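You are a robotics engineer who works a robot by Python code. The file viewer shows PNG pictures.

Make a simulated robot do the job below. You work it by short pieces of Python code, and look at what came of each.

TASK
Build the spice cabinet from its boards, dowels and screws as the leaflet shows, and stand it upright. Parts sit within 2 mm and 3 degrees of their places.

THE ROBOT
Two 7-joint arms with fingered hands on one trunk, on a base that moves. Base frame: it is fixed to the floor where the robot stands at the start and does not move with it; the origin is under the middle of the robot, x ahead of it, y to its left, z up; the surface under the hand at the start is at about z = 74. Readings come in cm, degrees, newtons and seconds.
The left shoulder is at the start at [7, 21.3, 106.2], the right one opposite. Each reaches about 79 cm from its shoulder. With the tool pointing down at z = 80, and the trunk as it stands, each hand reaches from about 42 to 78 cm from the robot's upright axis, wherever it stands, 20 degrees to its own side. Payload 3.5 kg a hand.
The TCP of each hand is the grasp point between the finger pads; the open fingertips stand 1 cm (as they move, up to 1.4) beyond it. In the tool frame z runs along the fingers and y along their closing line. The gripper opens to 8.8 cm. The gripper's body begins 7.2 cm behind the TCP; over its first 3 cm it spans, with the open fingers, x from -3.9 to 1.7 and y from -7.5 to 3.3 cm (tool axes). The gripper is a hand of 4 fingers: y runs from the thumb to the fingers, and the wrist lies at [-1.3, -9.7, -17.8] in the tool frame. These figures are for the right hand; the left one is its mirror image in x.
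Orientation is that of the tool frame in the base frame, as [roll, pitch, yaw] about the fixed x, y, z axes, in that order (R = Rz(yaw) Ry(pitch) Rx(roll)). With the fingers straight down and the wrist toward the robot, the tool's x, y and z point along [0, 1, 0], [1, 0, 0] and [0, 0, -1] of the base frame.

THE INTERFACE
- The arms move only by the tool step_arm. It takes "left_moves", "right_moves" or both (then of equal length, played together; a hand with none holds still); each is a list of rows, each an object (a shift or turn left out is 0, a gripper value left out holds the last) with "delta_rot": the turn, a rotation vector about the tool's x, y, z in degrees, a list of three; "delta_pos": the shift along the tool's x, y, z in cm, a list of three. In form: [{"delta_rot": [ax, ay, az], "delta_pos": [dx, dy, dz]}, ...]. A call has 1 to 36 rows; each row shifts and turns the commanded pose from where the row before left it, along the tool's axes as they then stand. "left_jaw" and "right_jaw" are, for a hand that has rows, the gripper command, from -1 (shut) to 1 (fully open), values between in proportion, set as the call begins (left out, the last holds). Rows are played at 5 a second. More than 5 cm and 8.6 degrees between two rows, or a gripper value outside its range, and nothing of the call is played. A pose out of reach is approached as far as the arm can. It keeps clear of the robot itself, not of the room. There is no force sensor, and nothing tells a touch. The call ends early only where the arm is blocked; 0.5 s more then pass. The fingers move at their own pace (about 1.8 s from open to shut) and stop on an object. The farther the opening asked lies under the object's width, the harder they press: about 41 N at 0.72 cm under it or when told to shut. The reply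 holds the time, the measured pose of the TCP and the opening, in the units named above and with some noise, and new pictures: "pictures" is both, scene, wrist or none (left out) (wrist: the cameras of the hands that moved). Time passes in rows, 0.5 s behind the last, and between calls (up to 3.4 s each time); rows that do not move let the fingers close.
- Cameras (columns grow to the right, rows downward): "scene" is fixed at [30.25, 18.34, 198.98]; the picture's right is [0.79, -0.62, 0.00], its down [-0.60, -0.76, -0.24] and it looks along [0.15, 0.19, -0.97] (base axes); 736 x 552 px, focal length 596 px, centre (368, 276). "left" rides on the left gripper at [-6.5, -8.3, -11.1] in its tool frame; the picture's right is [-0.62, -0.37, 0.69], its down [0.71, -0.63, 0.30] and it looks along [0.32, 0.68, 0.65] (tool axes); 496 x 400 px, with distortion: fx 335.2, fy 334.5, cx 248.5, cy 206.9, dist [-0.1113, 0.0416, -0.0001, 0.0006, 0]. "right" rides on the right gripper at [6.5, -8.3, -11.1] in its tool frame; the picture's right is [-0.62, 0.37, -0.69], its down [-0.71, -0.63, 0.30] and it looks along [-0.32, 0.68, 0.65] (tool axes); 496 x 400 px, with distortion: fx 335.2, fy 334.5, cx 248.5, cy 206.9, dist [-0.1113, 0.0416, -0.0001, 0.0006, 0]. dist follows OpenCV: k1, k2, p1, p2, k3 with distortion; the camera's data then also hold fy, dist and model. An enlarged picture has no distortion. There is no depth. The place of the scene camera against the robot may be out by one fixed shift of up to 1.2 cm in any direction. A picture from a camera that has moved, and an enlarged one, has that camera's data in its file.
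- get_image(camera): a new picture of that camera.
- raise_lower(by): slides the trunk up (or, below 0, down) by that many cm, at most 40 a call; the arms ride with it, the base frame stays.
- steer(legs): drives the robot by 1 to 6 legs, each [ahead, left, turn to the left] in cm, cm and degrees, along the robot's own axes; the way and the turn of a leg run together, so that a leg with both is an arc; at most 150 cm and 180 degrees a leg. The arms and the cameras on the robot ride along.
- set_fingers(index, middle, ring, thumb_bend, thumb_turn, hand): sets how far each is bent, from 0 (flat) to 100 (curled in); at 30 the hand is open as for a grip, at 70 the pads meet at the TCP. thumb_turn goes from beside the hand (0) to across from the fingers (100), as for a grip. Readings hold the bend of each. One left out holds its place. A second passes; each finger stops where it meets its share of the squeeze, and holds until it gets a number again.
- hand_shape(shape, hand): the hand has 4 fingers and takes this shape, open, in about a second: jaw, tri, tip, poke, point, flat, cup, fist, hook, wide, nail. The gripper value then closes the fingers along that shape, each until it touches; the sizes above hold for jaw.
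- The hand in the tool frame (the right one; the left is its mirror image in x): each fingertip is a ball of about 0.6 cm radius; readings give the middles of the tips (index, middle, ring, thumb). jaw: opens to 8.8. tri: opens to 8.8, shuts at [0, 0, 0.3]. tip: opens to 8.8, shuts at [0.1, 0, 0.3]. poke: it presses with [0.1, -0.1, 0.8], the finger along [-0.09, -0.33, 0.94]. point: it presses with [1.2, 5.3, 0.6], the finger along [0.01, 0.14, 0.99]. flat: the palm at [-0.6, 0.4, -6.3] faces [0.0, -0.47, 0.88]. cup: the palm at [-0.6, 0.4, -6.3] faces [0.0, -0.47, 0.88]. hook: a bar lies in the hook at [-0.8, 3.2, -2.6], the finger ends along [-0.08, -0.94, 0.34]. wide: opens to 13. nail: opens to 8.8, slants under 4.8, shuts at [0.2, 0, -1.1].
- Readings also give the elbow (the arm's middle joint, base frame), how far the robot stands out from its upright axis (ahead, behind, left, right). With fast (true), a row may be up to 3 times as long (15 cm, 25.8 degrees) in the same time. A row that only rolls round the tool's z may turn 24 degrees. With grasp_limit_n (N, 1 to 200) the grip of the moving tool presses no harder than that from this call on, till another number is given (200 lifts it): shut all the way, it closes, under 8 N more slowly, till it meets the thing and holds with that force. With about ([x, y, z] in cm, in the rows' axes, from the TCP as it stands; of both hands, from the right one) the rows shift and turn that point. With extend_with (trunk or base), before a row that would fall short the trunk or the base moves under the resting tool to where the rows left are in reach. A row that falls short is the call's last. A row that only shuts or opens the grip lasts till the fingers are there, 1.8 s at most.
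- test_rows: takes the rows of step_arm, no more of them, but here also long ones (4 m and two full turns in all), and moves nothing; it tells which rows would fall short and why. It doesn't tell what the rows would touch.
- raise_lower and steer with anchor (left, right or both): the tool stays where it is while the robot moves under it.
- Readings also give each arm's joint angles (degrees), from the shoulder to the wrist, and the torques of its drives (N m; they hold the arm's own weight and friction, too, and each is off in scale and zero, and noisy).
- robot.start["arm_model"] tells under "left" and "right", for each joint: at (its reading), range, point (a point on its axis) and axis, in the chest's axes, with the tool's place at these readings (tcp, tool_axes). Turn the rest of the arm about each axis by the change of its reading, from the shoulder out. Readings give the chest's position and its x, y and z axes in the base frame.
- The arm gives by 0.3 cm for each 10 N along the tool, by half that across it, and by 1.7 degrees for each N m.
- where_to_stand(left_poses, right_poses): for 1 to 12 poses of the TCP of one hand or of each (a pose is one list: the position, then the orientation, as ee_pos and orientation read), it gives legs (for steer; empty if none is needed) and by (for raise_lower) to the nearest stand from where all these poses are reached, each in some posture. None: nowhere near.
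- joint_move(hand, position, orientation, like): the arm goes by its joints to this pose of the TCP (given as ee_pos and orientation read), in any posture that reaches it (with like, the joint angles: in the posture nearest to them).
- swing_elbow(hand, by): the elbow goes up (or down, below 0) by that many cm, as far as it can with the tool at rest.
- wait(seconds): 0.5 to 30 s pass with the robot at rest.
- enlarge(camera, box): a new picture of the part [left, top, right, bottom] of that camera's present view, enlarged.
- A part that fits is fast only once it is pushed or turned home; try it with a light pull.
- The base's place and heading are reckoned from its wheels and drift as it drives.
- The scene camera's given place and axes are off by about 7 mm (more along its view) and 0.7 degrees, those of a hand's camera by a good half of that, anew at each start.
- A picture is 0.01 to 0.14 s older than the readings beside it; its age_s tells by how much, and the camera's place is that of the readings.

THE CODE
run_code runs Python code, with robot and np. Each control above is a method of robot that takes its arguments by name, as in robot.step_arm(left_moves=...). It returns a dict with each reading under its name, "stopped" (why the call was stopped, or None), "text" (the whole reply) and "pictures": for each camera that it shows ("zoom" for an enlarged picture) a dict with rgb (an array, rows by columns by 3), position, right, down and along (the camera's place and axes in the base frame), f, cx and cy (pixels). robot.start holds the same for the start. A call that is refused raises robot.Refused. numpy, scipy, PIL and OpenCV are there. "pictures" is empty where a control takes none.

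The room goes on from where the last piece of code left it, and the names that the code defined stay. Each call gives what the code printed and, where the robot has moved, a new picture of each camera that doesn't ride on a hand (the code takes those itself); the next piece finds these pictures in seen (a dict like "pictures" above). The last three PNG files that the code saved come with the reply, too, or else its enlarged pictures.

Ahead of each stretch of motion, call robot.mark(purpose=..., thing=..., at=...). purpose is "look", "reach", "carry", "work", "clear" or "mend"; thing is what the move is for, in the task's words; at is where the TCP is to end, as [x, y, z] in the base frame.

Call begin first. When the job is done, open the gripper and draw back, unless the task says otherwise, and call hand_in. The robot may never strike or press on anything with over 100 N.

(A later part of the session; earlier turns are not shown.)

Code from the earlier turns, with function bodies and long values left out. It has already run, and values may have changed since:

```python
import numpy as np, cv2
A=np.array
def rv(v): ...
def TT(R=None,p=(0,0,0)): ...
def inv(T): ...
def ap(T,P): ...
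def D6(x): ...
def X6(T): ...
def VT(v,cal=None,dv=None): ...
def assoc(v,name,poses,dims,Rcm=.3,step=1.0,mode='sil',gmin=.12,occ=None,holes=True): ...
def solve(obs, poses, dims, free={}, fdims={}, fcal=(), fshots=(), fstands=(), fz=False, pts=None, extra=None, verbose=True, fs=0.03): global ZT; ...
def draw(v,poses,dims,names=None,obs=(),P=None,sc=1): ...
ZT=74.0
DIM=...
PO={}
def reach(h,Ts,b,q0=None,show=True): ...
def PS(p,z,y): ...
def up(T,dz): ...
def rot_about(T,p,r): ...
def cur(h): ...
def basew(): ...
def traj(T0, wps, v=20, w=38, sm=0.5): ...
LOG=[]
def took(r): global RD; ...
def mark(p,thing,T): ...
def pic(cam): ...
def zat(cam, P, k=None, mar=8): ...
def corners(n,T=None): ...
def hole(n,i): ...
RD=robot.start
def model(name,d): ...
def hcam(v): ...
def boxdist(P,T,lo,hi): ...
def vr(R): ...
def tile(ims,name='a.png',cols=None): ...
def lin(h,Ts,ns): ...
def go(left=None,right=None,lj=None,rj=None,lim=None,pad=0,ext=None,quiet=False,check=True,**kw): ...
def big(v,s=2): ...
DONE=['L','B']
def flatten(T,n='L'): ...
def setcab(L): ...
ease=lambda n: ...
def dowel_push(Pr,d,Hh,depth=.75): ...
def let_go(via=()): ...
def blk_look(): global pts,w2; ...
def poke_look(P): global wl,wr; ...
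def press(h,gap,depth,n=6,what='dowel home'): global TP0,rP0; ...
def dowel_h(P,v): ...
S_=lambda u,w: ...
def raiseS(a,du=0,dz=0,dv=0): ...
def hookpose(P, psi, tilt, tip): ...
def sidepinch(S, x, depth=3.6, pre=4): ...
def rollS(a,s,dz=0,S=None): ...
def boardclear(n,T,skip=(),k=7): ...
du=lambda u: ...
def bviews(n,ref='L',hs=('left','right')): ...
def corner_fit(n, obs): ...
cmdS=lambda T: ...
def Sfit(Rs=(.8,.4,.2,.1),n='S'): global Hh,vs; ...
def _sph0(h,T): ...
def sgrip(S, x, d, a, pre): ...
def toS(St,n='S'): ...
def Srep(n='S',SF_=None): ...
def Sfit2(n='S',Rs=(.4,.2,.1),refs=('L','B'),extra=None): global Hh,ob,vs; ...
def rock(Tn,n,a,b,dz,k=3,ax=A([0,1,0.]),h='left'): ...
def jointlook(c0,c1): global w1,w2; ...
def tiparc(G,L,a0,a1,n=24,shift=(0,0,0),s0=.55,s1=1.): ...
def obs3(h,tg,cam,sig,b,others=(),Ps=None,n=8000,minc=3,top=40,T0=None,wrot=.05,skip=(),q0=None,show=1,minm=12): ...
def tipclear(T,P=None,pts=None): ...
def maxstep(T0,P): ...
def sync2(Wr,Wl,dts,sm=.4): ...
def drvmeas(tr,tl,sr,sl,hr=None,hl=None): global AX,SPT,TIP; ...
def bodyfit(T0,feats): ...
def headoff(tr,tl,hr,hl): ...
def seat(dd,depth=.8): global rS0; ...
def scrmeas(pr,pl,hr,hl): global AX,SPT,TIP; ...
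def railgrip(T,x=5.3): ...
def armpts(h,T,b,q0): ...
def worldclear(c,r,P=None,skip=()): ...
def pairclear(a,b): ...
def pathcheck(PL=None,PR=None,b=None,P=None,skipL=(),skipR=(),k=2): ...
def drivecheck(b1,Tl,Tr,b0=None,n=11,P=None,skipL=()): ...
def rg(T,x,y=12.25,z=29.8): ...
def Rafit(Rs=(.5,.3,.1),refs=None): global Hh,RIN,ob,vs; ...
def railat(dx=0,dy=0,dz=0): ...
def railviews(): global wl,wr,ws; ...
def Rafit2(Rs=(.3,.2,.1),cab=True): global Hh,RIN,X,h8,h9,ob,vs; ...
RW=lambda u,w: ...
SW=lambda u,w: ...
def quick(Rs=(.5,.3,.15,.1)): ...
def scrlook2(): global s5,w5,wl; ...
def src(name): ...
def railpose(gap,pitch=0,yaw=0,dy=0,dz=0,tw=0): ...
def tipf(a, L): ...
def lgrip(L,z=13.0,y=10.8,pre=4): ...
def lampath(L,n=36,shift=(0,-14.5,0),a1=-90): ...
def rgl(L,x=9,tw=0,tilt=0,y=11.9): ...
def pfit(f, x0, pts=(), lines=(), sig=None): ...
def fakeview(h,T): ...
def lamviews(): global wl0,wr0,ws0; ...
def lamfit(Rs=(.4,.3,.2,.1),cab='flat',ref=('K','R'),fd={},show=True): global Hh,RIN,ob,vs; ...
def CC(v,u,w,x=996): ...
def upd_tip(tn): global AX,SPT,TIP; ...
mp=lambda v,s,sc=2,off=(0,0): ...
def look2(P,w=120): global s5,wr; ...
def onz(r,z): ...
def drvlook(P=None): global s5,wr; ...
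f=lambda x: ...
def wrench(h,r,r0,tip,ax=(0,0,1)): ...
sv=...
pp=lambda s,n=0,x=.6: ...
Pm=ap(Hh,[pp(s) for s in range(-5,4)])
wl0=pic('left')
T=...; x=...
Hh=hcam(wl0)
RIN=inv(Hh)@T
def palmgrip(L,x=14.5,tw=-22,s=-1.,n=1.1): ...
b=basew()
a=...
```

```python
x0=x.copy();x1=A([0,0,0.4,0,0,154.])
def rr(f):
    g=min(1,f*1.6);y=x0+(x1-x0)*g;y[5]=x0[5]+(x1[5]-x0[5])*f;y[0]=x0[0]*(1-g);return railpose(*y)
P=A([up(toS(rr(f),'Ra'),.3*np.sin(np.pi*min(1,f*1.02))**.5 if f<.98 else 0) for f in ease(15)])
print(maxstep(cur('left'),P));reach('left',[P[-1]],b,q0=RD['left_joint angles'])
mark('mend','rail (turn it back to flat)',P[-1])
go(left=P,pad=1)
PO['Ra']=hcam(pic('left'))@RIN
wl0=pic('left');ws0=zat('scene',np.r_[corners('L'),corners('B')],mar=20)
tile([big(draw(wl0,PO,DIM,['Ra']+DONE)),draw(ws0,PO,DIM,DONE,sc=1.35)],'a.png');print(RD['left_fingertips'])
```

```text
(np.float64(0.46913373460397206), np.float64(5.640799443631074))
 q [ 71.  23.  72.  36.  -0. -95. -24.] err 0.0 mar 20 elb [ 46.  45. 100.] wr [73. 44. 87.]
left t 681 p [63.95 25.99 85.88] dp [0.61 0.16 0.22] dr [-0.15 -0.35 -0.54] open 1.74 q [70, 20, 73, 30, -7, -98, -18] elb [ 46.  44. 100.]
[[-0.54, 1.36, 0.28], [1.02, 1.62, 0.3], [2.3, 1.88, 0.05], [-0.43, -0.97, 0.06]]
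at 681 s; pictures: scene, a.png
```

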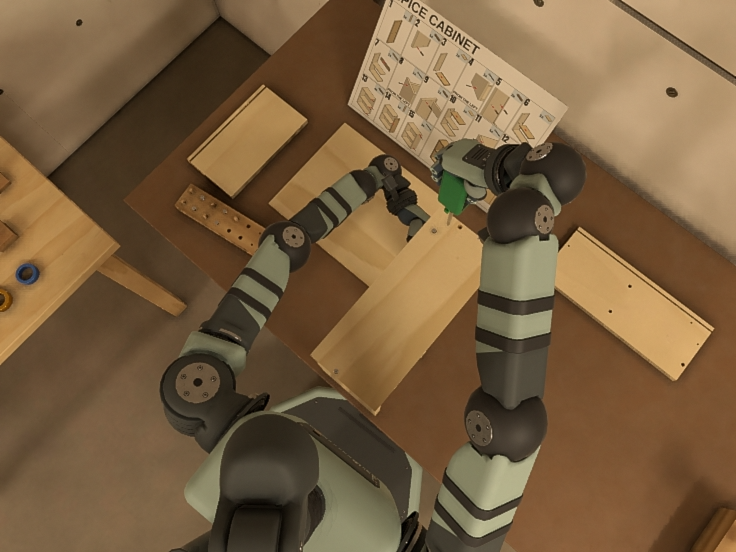

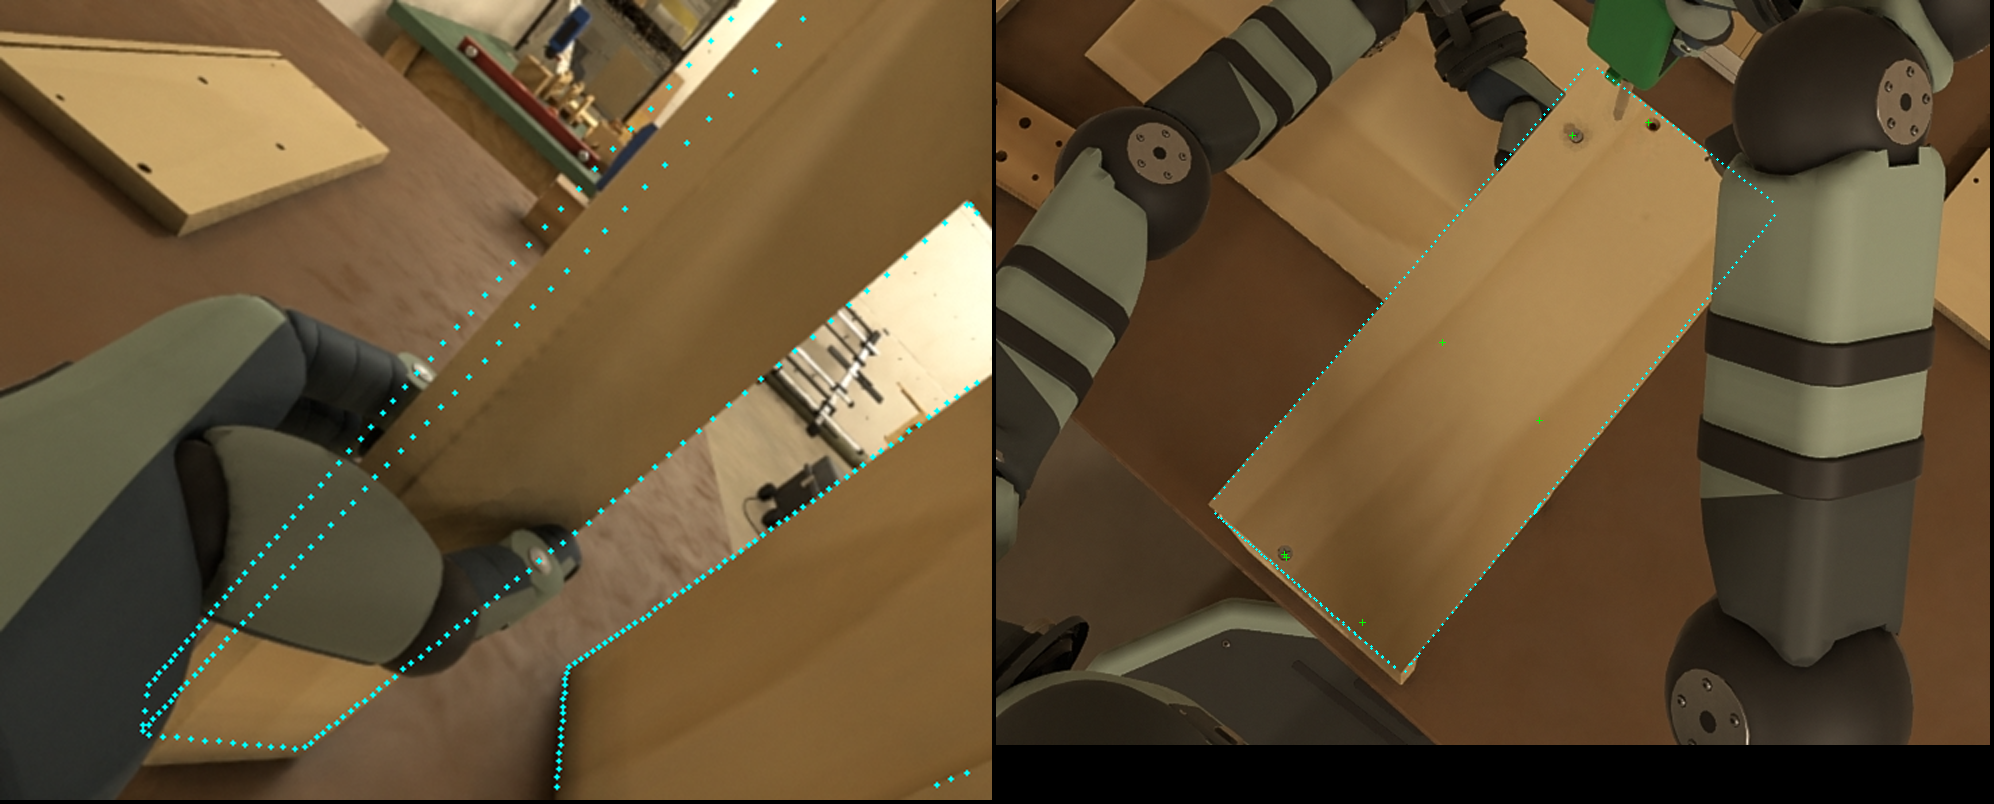

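```python
def cabfit(extra=(),Rs=(.4,.2,.1)):
    sv=[zat('scene',np.r_[corners('L'),corners('B')],mar=15),zat('scene',ap(PO['L'],[20,3,0]),k=6),zat('scene',ap(PO['L'],[0,10,0]),k=6),zat('scene',ap(PO['L'],[0,10,32]),k=5)]+list(extra);L0=PO['L'].copy()
    for Rc in Rs:
        ob=sum([assoc(v,k,PO,DIM,Rc,mode='all',step=.3) for k in DONE for v in sv],[]);solve(ob,PO,DIM,{tuple(DONE):[0,1,5]},fs=Rc/5,verbose=False)
    print('cab moved',X6(inv(L0)@PO['L']).round(2))
cabfit()
x,T=pfit(lambda x:railpose(*x),[0.,0,0,0,0,145],
  pts=[(wl0,2,(297,757),[26.5,11.28,32.3])],
  lines=[(wl0,2,(780,5),[1.5,12.62,27.3],[26,12.62,27.3]),(wl0,2,(365,458),[1.5,12.62,27.3],[26,12.62,27.3]),(wl0,2,(965,205),[1.5,11.28,32.3],[26,11.28,32.3]),(wl0,2,(590,522),[1.5,11.28,32.3],[26,11.28,32.3]),(wl0,2,(147,765),[26.5,11.28,27.3],[26.5,11.28,32.3])],sig=[.1,30,30,.1,.1,60])
PO['Ra']=T;Hh=hcam(wl0);RIN=inv(Hh)@T;print(ap(RIN,[14,11.95,29.8]).round(2))
tile([big(draw(wl0,PO,DIM,['Ra']+DONE)),big(zat('right',hole('L',9),k=5))],'a.png')
```

```text
cab moved [ 0.    0.06 -0.01  0.58  0.    0.  ]
[ 1.0000e-02  1.2100e+00  1.8000e-01  4.0000e-02 -2.1000e-01  1.4556e+02] res 0.11
[-0.44  0.24 -1.56]
at 681 s; pictures: a.png
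```

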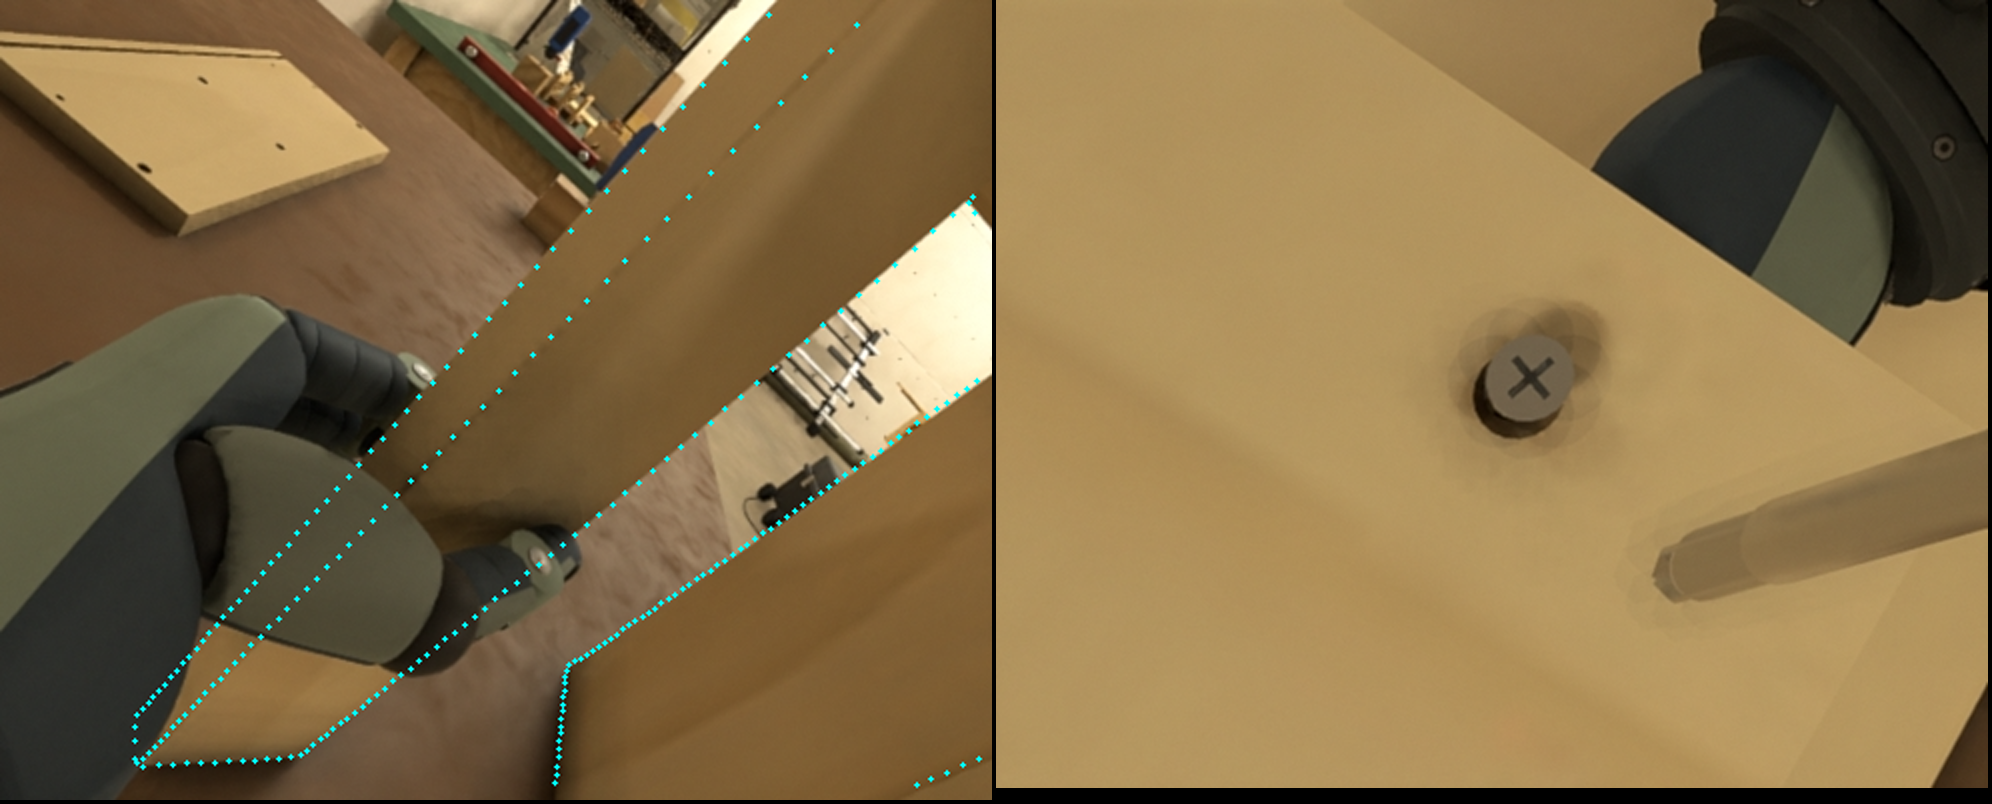

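```python
x[5]-=180;PO['Ra']=railpose(*x);xr=x.copy()
def about_rail(tw,y,z,xx=.9,L=None):
    L=PO['L'] if L is None else L
    return L@TT(None,[14.5,11.95,29.8])@TT(rv([tw,0,0]))@PS([0,0,0],[0,-1,0],[0,0,1])@TT(None,[-xx,-y,-z])
cm=lambda T:cur('left')@inv(Hh)@T
Wl=[cm(about_rail(tw,.2,z_)) for tw,z_ in((40,-1.),(25,-.8),(10,-.8),(-5,-1.),(-18,-1.6))]
P=A(traj(cur('left'),[(cur('left')@TT(None,[0,0,-.01]),.012)]+Wl))
pathcheck(P,None,skipL=('Ra',))
mark('reach','rail (palm grip)',palmgrip(PO['L']))
go(left=P,lj=1)
took(robot.set_fingers(index=30,middle=30,ring=30,thumb_bend=5,thumb_turn=0,hand='left'));print(RD['left_fingertips'],RD['left_bend'])
wl0=pic('left');Hh=hcam(wl0)
a=zat('scene',ap(Hh,[0,-2,-7]),k=5);Pm=ap(Hh,[pp(s) for s in range(-5,4)])
tile([big(draw(wl0,PO,DIM,['Ra']+DONE)),draw(a,PO,DIM,['Ra'],P=Pm,sc=1.35)],'a.png')
```

```text
margin L [20, 20, 22, 33, 52, 56, 50, 40, 37]
margin R [20, 20, 20, 20, 20, 20, 20, 20, 20]
world L [6, 6, 6, 6, 5, 5, 5, 5, 3]
world R [0, 0, 0, 0, 0, 0, 0, 0, 0]
pair [12, 12, 12, 13, 12, 12, 12, 13, 13]
left t 691 p [65.8  24.74 86.79] dp [0.42 0.18 0.28] dr [ 0.24 -0.15 -0.59] open 8.2 q [47, 54, 89, 107, -33, 5, -34] elb [33. 58. 97.]
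[[-0.54, 4.82, 0.36], [0.94, 4.96, 0.3], [2.41, 4.99, 0.11], [-2.38, -6.21, -0.62]] [31.0, 30.0, 30.0, 14.0, 79.0]
at 692 s; pictures: scene, a.png
```

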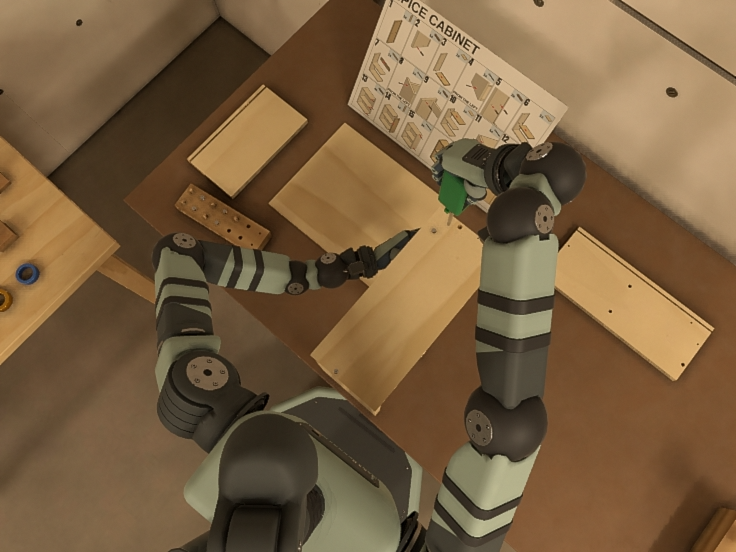

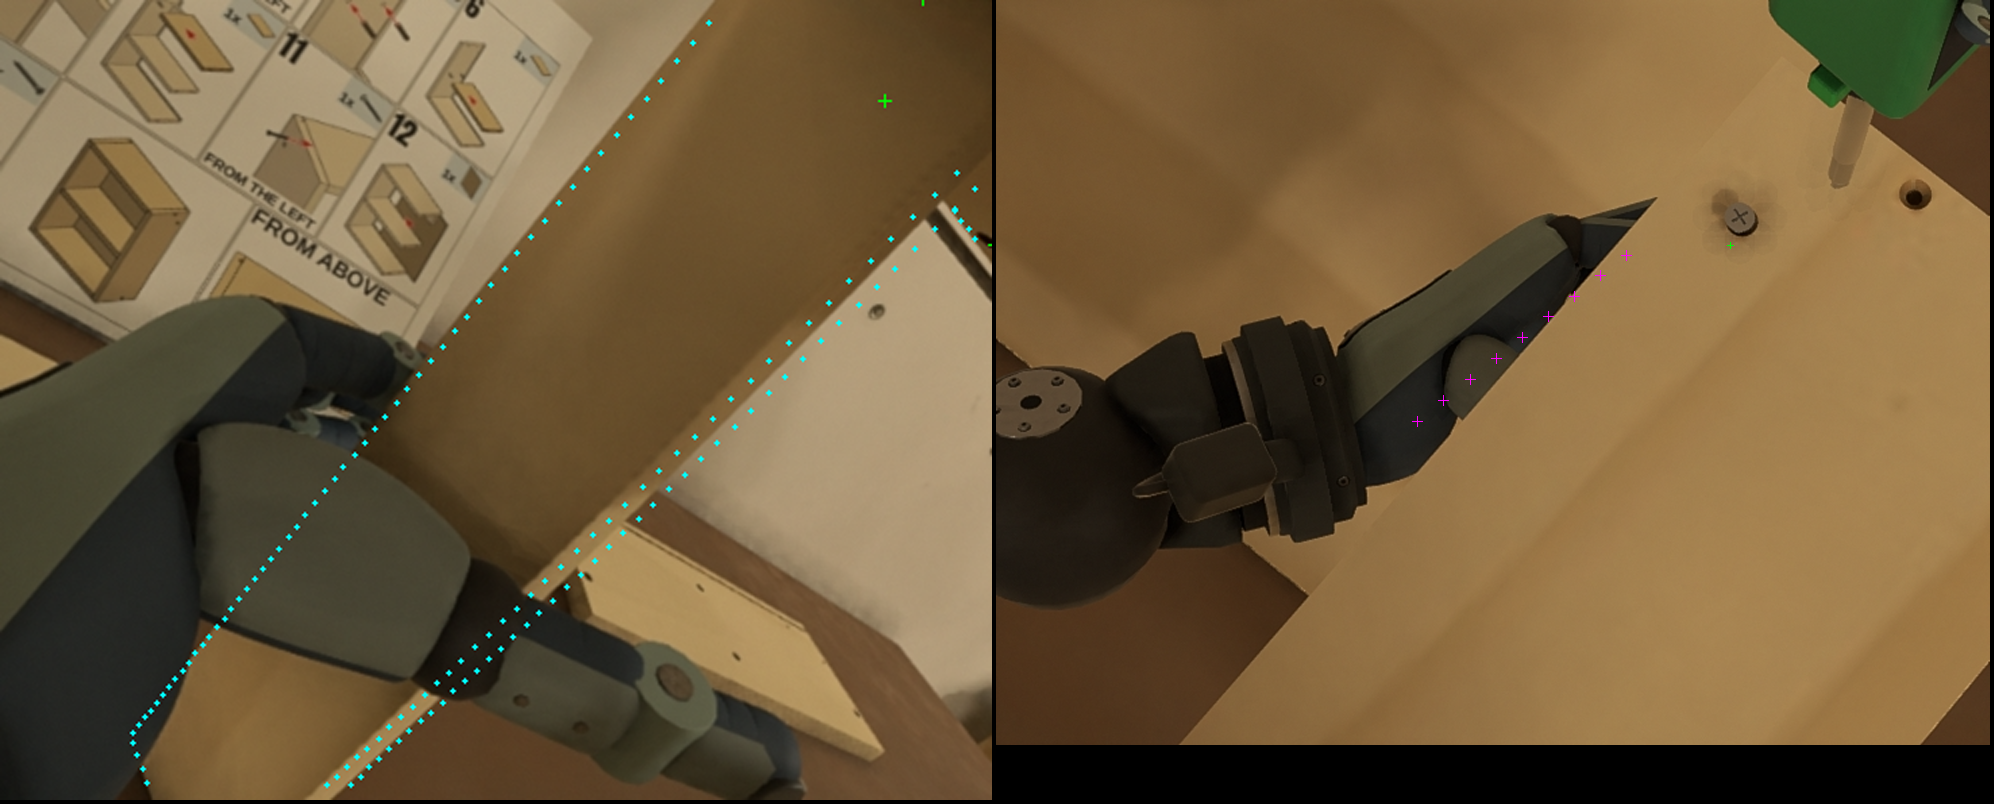

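```python
took(robot.wait(seconds=1.0));print(RD['time_s'],RD['left_fingertips'],RD['left_bend'])
wl0=pic('left');a=zat('scene',ap(Hh,[0,-2,-7]),k=5)
tile([big(draw(wl0,PO,DIM,['Ra']+DONE)),draw(a,PO,DIM,['Ra'],P=Pm,sc=1.35)],'a.png')
```

```text
693.4 [[-0.54, 4.82, 0.36], [0.94, 4.96, 0.3], [2.41, 4.99, 0.11], [-4.4, -6.27, -1.39]] [31.0, 30.0, 30.0, 8.0, 63.0]
at 693 s; pictures: scene, a.png
```

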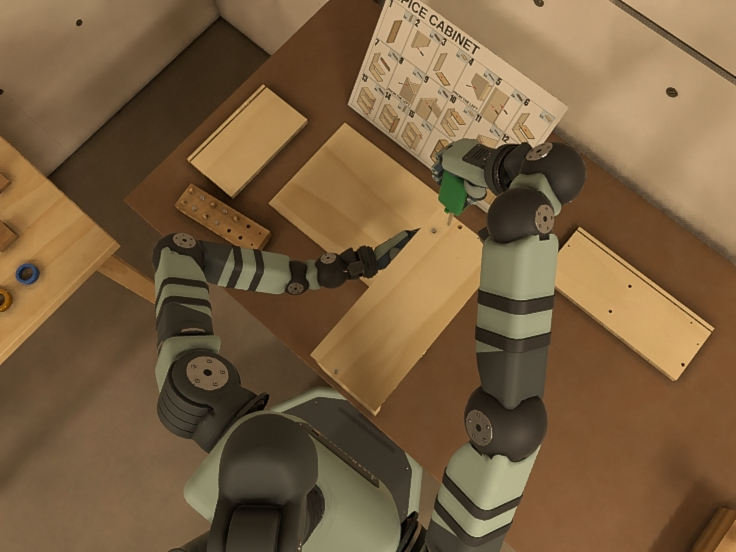

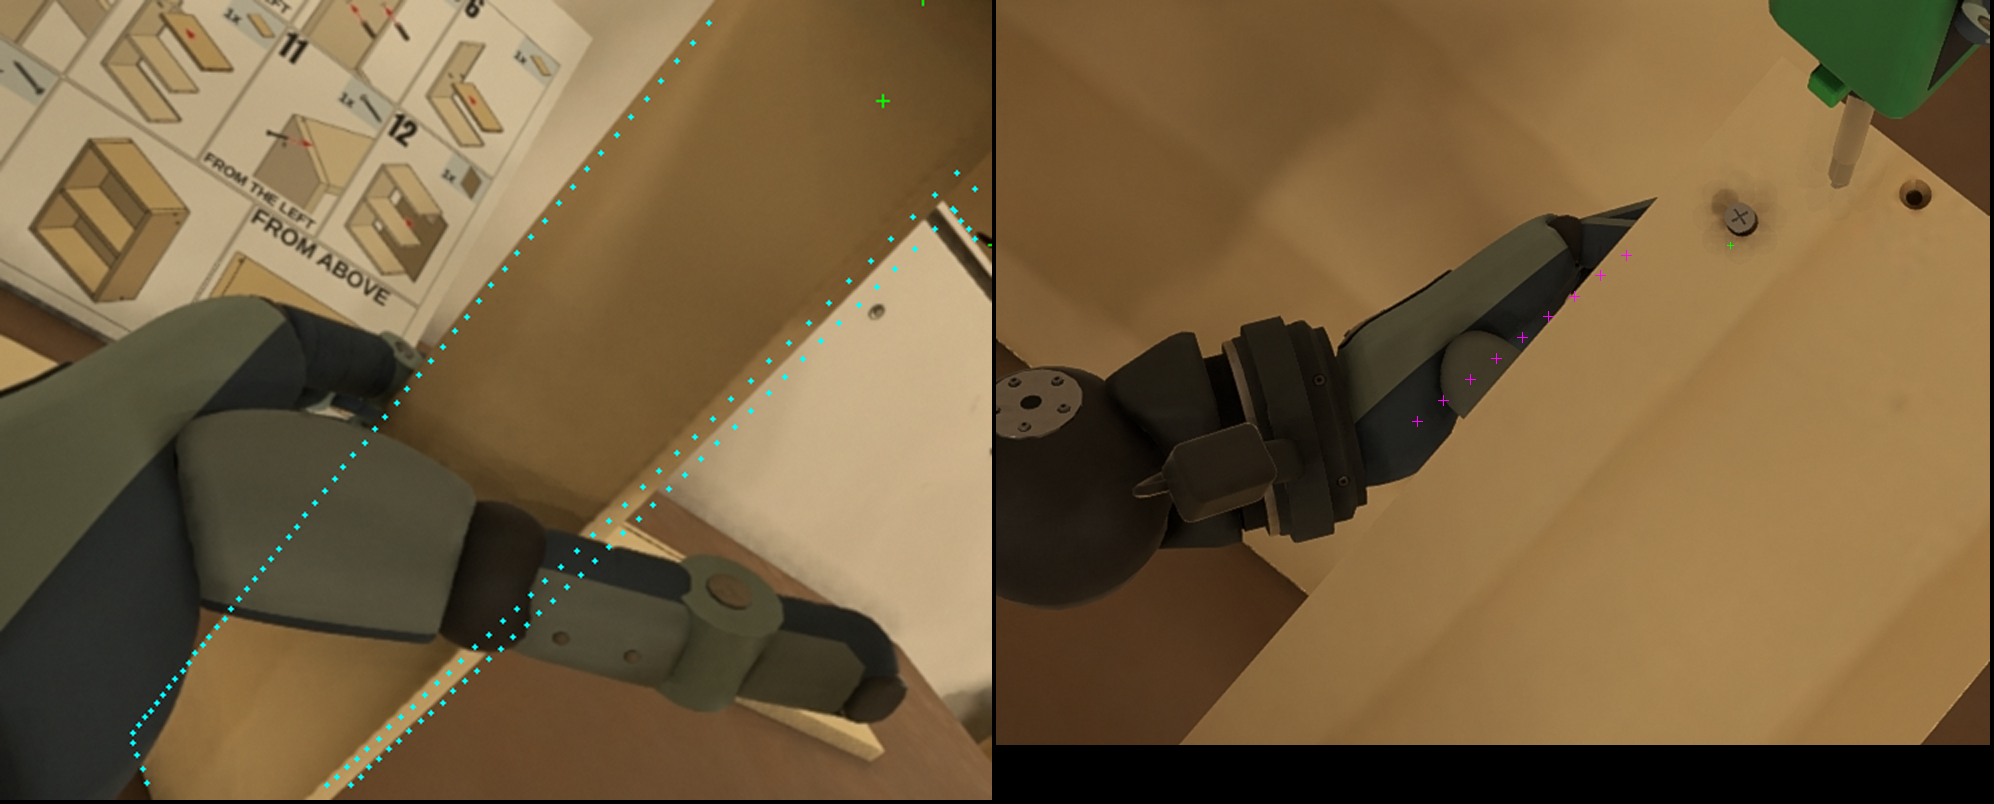

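```python
Hh=hcam(wl0)
T1=cm(palmgrip(PO['L'],tw=-20,s=.9,n=3.6));T2=cm(palmgrip(PO['L'],tw=-20,s=-.1,n=2.4));r0=RD
go(left=lin('left',[T1,T2],[8,7]),lim=200);print(RD['left_fingertips'],RD['left_bend'])
def palmlook():
    global wl0,Hh
    wl0=pic('left');Hh=hcam(wl0);a=zat('scene',ap(Hh,[0,-2,-7]),k=5);Pm=ap(Hh,[pp(s) for s in range(-5,4)])
    tile([big(draw(wl0,PO,DIM,['Ra']+DONE)),draw(a,PO,DIM,['Ra','L'],P=Pm,sc=1.35)],'a.png')
palmlook()
```

```text
left t 697 p [67.81 22.49 86.7 ] dp [0.48 0.01 0.09] dr [ 0.19 -0.25 -0.72] open 12.82 q [47, 49, 89, 104, -34, 8, -35] elb [35. 56. 96.]
[[-0.54, 4.82, 0.36], [0.94, 4.96, 0.3], [2.41, 4.99, 0.11], [-9.0, -3.82, -7.43]] [31.0, 30.0, 30.0, 0.0, 3.0]
at 697 s; pictures: scene, a.png
```

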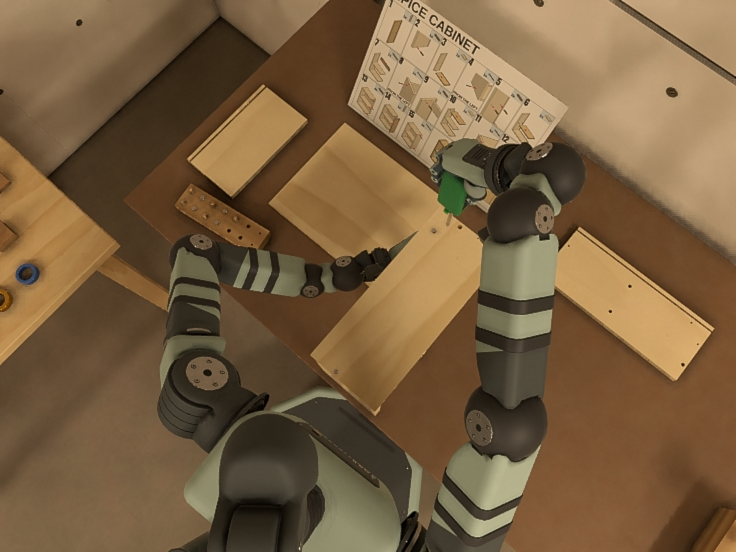

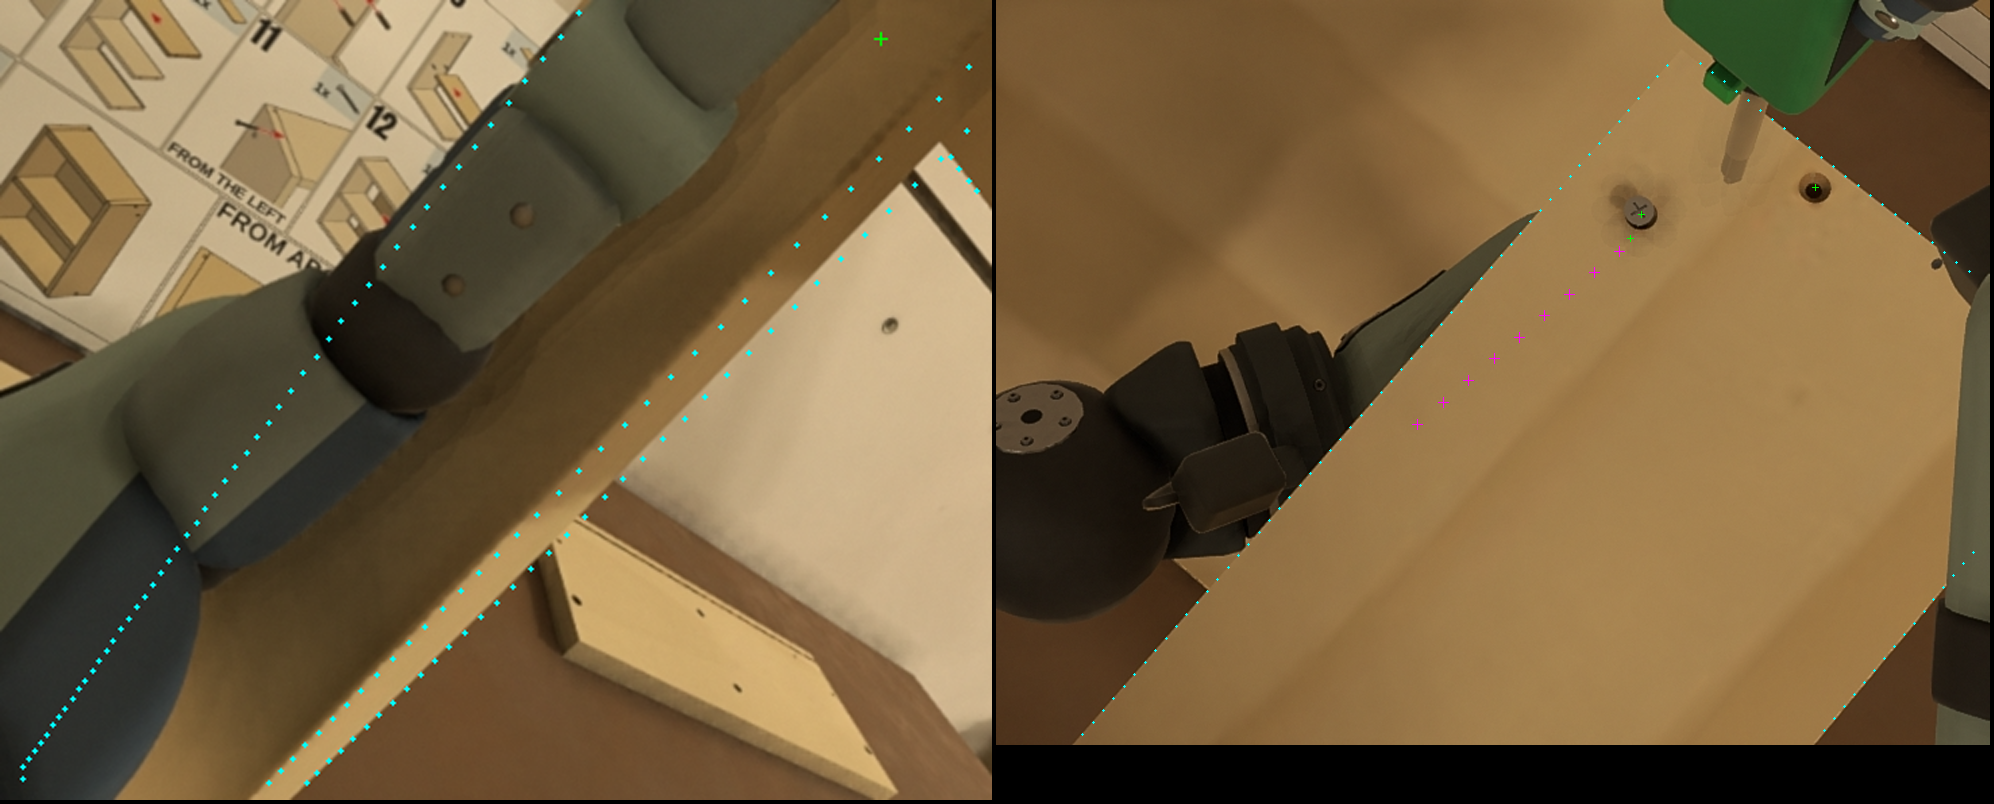

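```python
took(robot.hand_shape(shape='hook',hand='left'));print(RD['time_s'],RD['left_fingertips'],RD['left_bend'],RD['left_opening'])
sn=lambda p:A([p[0],(p[1]-.4)*.88+(p[2]+6.3)*.47,-(p[1]-.4)*.47+(p[2]+6.3)*.88]).round(2)
print([sn(p).tolist() for p in RD['left_fingertips']])
palmlook()
```

```text
698.5 [[-0.74, 2.97, -1.32], [0.89, 3.16, -0.85], [2.37, 2.83, -1.17], [-3.94, 4.13, -3.58]] [58.0, 51.0, 55.0, 72.0, 15.0] 3.98
[[-0.74, 4.6, 3.17], [0.89, 4.99, 3.5], [2.37, 4.55, 3.37], [-3.94, 4.56, 0.64]]
at 698 s; pictures: scene, a.png
```

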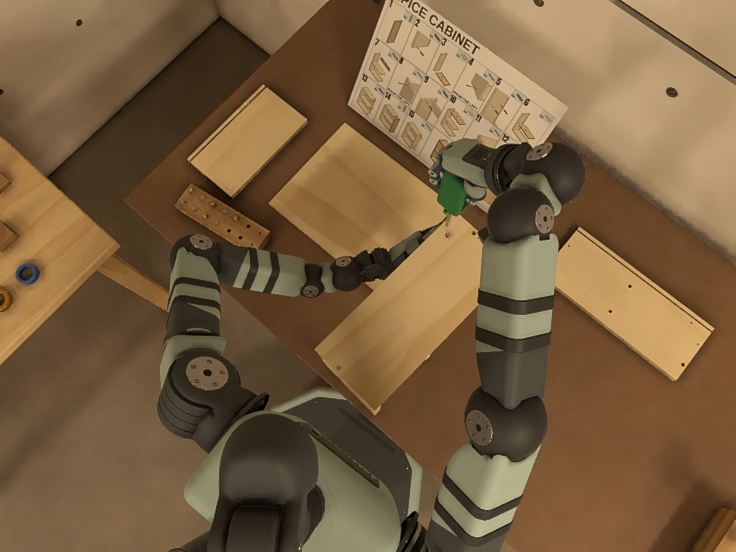

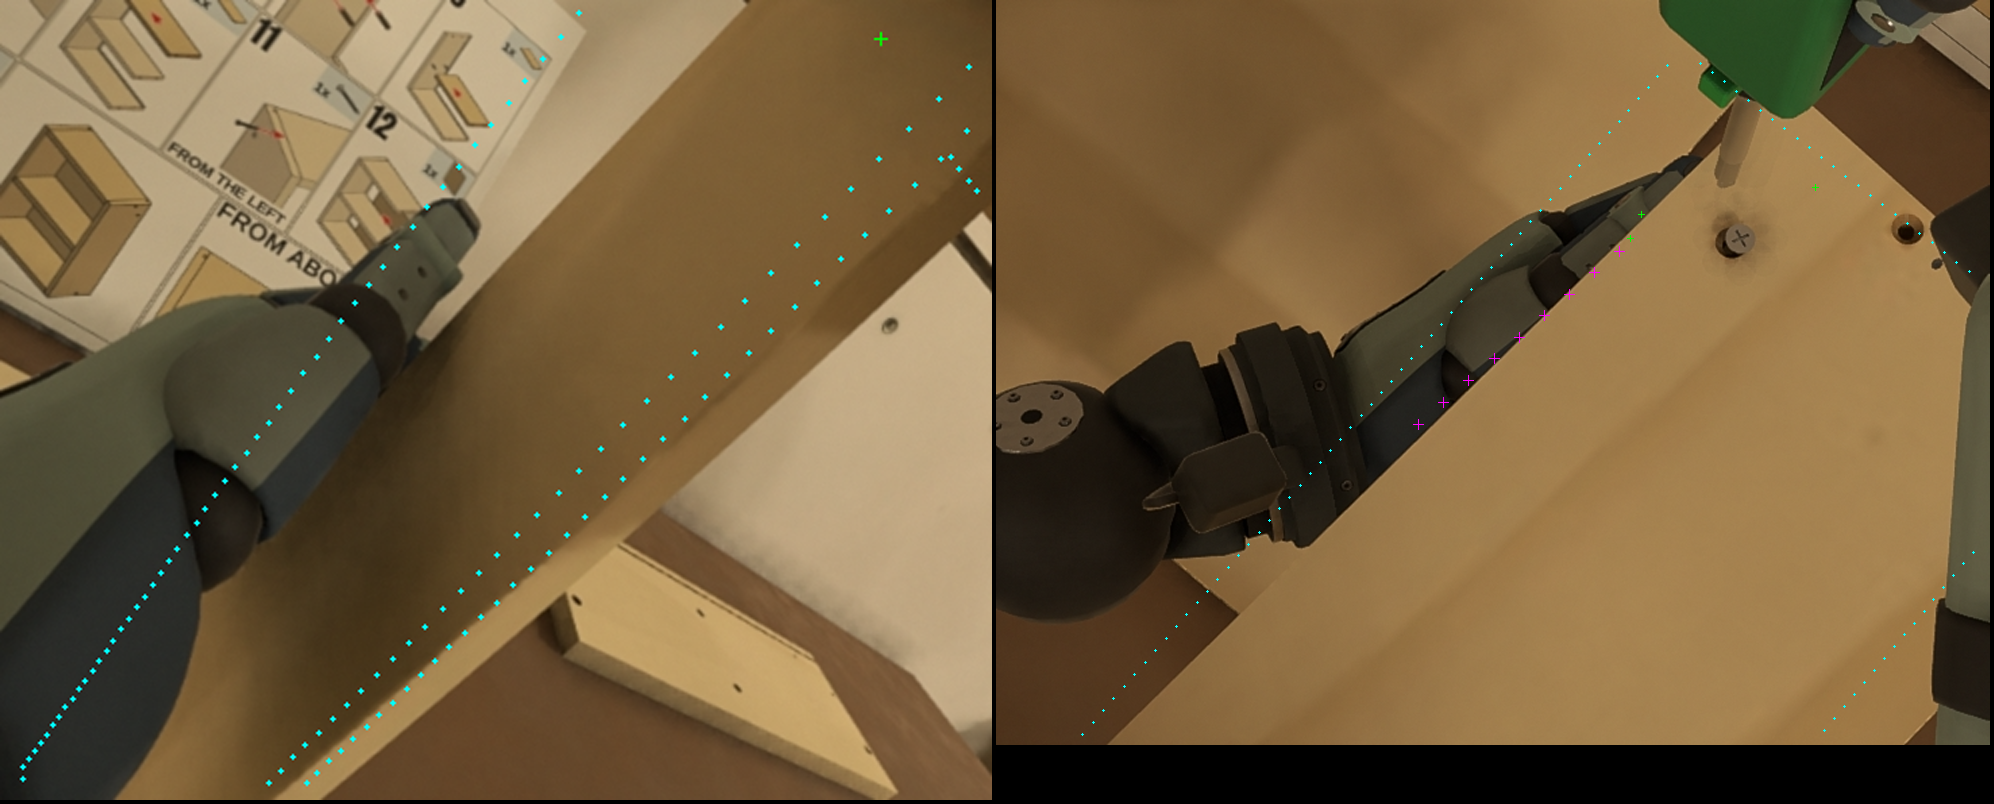

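```python
LA0=PO['L'].copy();a=zat('scene',np.r_[corners('L'),corners('B')],mar=20)
setcab(rot_about(LA0,[36.5,21,0],[0,0,-5.3]) if False else TT(None,[36.5,21,0])@TT(rv([0,0,-5.3]))@TT(None,[-36.2,-21,0])@LA0)
cabfit(Rs=(1.,.5,.25,.1));print(corners('B').round(1))
x,T=pfit(lambda x:railpose(*x),[0.,0,0,0,0,-10],
  lines=[(wl0,2,(745,5),[1.5,12.62,32.3],[26,12.62,32.3]),(wl0,2,(440,328),[1.5,12.62,32.3],[26,12.62,32.3]),(wl0,2,(950,218),[1.5,11.28,27.3],[26,11.28,27.3]),(wl0,2,(330,792),[1.5,11.28,27.3],[26,11.28,27.3]),(wl0,2,(275,795),[1.5,12.62,27.3],[26,12.62,27.3])],sig=[.02,10,10,.05,.05,60])
PO['Ra']=T;RIN=inv(Hh)@T;print([sn(p).tolist() for p in ap(RIN,[[14.5,y,z] for y in (12.62,11.28) for z in (27.3,32.3)])]);print(ap(inv(PO['L']),Hh[:3,3]).round(1),vr((inv(about_rail(0,0,0))@Hh)[:3,:3]).round(1))
tile([big(draw(wl0,PO,DIM,['Ra']+DONE)),draw(a,PO,DIM,DONE,sc=1.35)],'a.png')
```

```text
cab moved [ 0.    0.08 -0.08 -0.83 -0.   -0.  ]
[[35.3 14.2 99. ]
 [36.8 14.1 99. ]
 [36.3 28.2 99. ]
 [37.8 28.1 99. ]
 [35.3 14.2 74. ]
 [36.8 14.1 74. ]
 [36.3 28.2 74. ]
 [37.8 28.1 74. ]]
[ -0.     5.74   3.36   0.23   0.14 -26.94] res 0.29
[[0.68, -2.56, 3.62], [0.72, 1.73, 1.07], [0.83, -1.88, 4.76], [0.87, 2.4, 2.21]]
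[13.6 10.5 31.7] [-24.3   0.    0.1]
at 698 s; pictures: a.png
```

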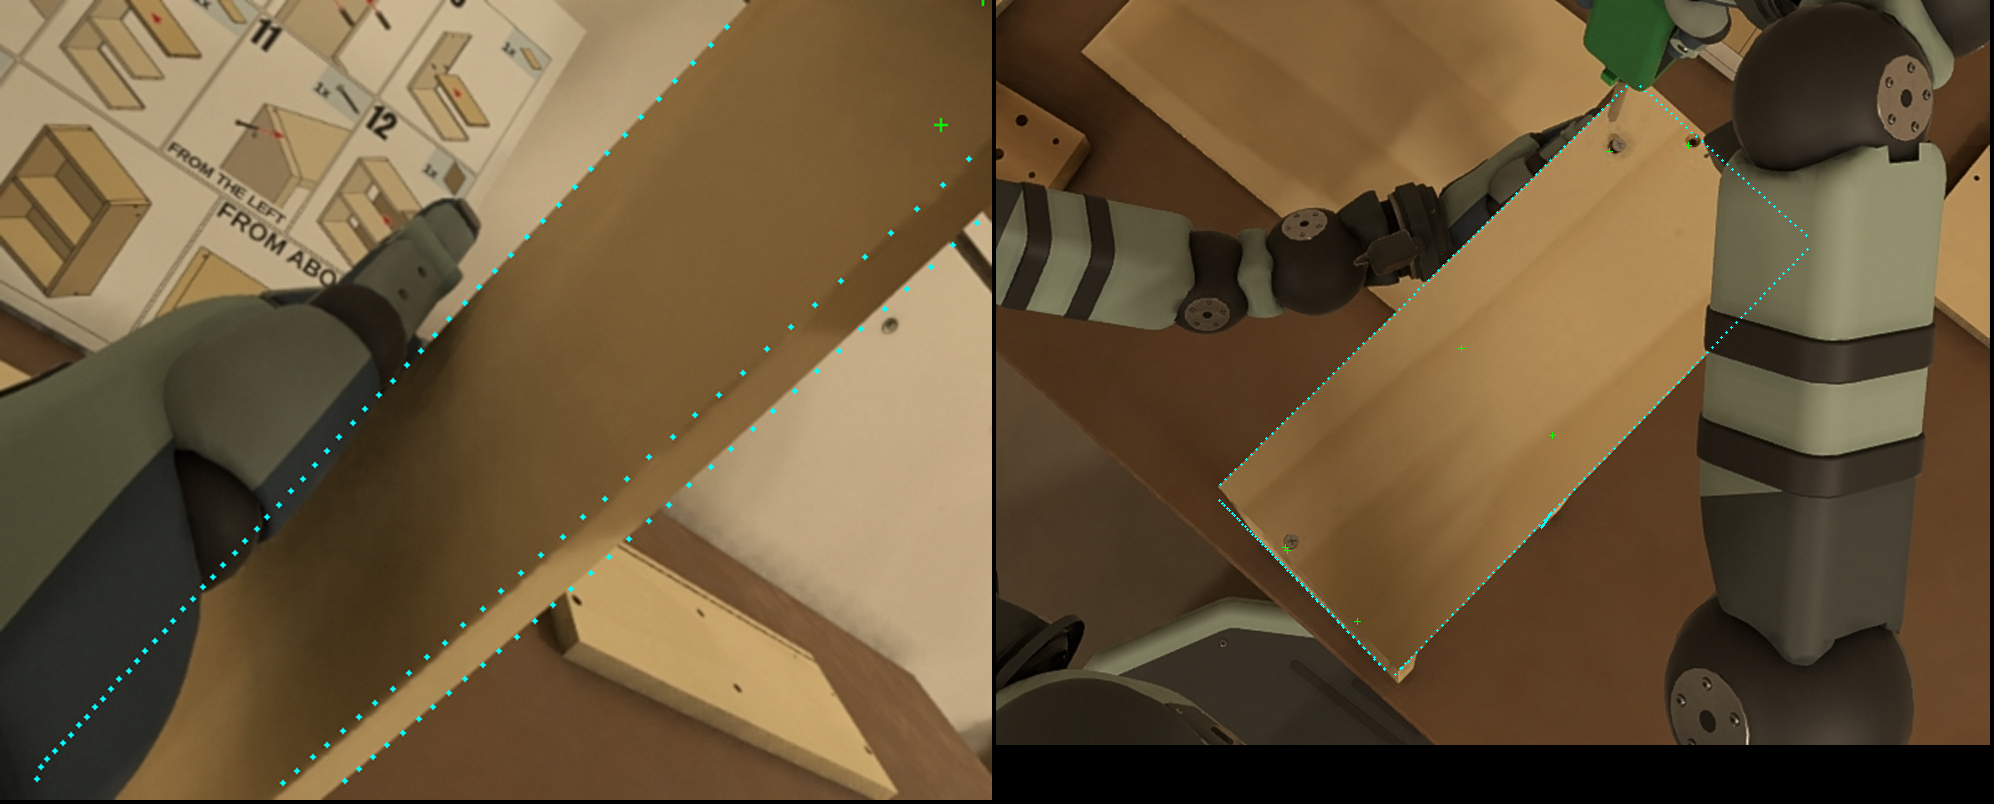

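```python
LA0=PO['L'].copy()
x,T=pfit(lambda x:TT(None,[50,20,90])@D6([x[0],x[1],0,0,0,x[2]])@TT(None,[-50,-20,-90])@LA0,np.zeros(3),pts=[(a,1.35,(1291-996,541),[0,9,.75]),(a,1.35,(1692-996,142),[0,9,33.25]),(a,1.35,(1219-996,488),[0,14,0])])
setcab(T);cabfit(Rs=(.15,.1));print(corners('B').round(1)[4:])
x,T=pfit(lambda x:railpose(*x),[0.,0,0,0,0,-10],
  lines=[(wl0,2,(745,5),[1.5,12.62,32.3],[26,12.62,32.3]),(wl0,2,(440,328),[1.5,12.62,32.3],[26,12.62,32.3]),(wl0,2,(950,218),[1.5,11.28,27.3],[26,11.28,27.3]),(wl0,2,(330,792),[1.5,11.28,27.3],[26,11.28,27.3]),(wl0,2,(275,795),[1.5,12.62,27.3],[26,12.62,27.3])],sig=[.02,10,10,.05,.05,60])
PO['Ra']=T;RIN=inv(Hh)@T;print([sn(p).tolist() for p in ap(RIN,[[14.5,y,z] for y in (12.62,11.28) for z in (27.3,32.3)])]);print(ap(inv(PO['L']),Hh[:3,3]).round(1),vr((inv(about_rail(0,0,0))@Hh)[:3,:3]).round(1))
tile([big(draw(wl0,PO,DIM,['Ra']+DONE)),draw(a,PO,DIM,DONE,sc=1.35)],'a.png')
```

```text
[ 0.41 -0.09  0.02] res 0.08
cab moved [ 0.    0.05  0.06 -0.   -0.   -0.  ]
[[35.8 14.2 74. ]
 [37.3 14.1 74. ]
 [36.8 28.2 74. ]
 [38.3 28.1 74. ]]
[ -0.     5.76   4.26   0.14   0.09 -28.16] res 0.17
[[0.63, -2.34, 3.75], [0.73, 1.89, 1.11], [0.8, -1.64, 4.88], [0.89, 2.59, 2.23]]
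[13.6 10.5 31.2] [-24.3   0.    0.1]
at 698 s; pictures: a.png
```

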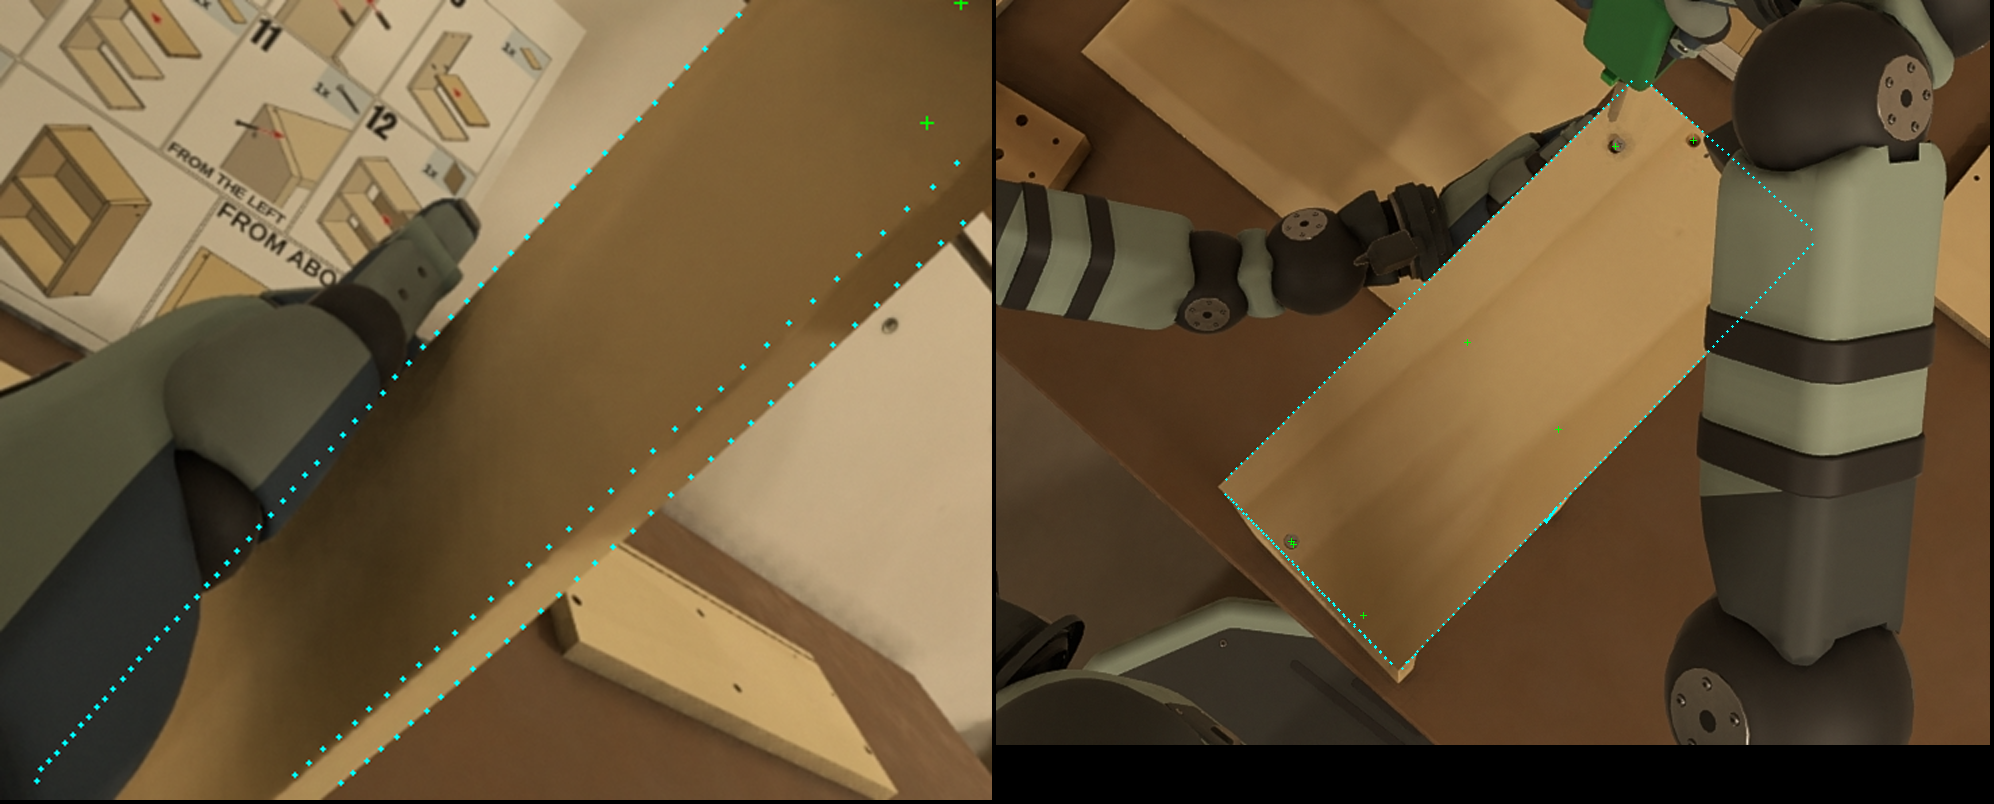

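```python
took(robot.set_fingers(thumb_turn=0,thumb_bend=70,hand='left'));print([sn(p).tolist() for p in RD['left_fingertips']],RD['left_bend'])
T2=cm(palmgrip(PO['L'],tw=-23,s=-.3,n=2.0))
go(left=lin('left',[T2],[7]));print([sn(p).tolist() for p in RD['left_fingertips']],RD['left_bend'])
PO['Ra']=railpose(0,0,0,0,0,-20);palmlook()
```

```text
[[-0.63, 4.41, 3.21], [0.85, 4.93, 3.44], [2.38, 4.26, 3.31], [-7.58, 1.38, 0.68]] [60.0, 53.0, 58.0, 78.0, 11.0]
left t 702 p [68.77 19.97 86.76] dp [0.44 0.07 0.12] dr [-0.13 -0.14 -0.51] open 7.34 q [49, 44, 89, 101, -33, 9, -34] elb [36. 55. 95.]
[[-0.63, 4.41, 3.21], [0.85, 4.93, 3.44], [2.38, 4.26, 3.31], [-7.99, 0.2, 0.61]] [60.0, 53.0, 58.0, 43.0, 13.0]
at 702 s; pictures: scene, a.png
```

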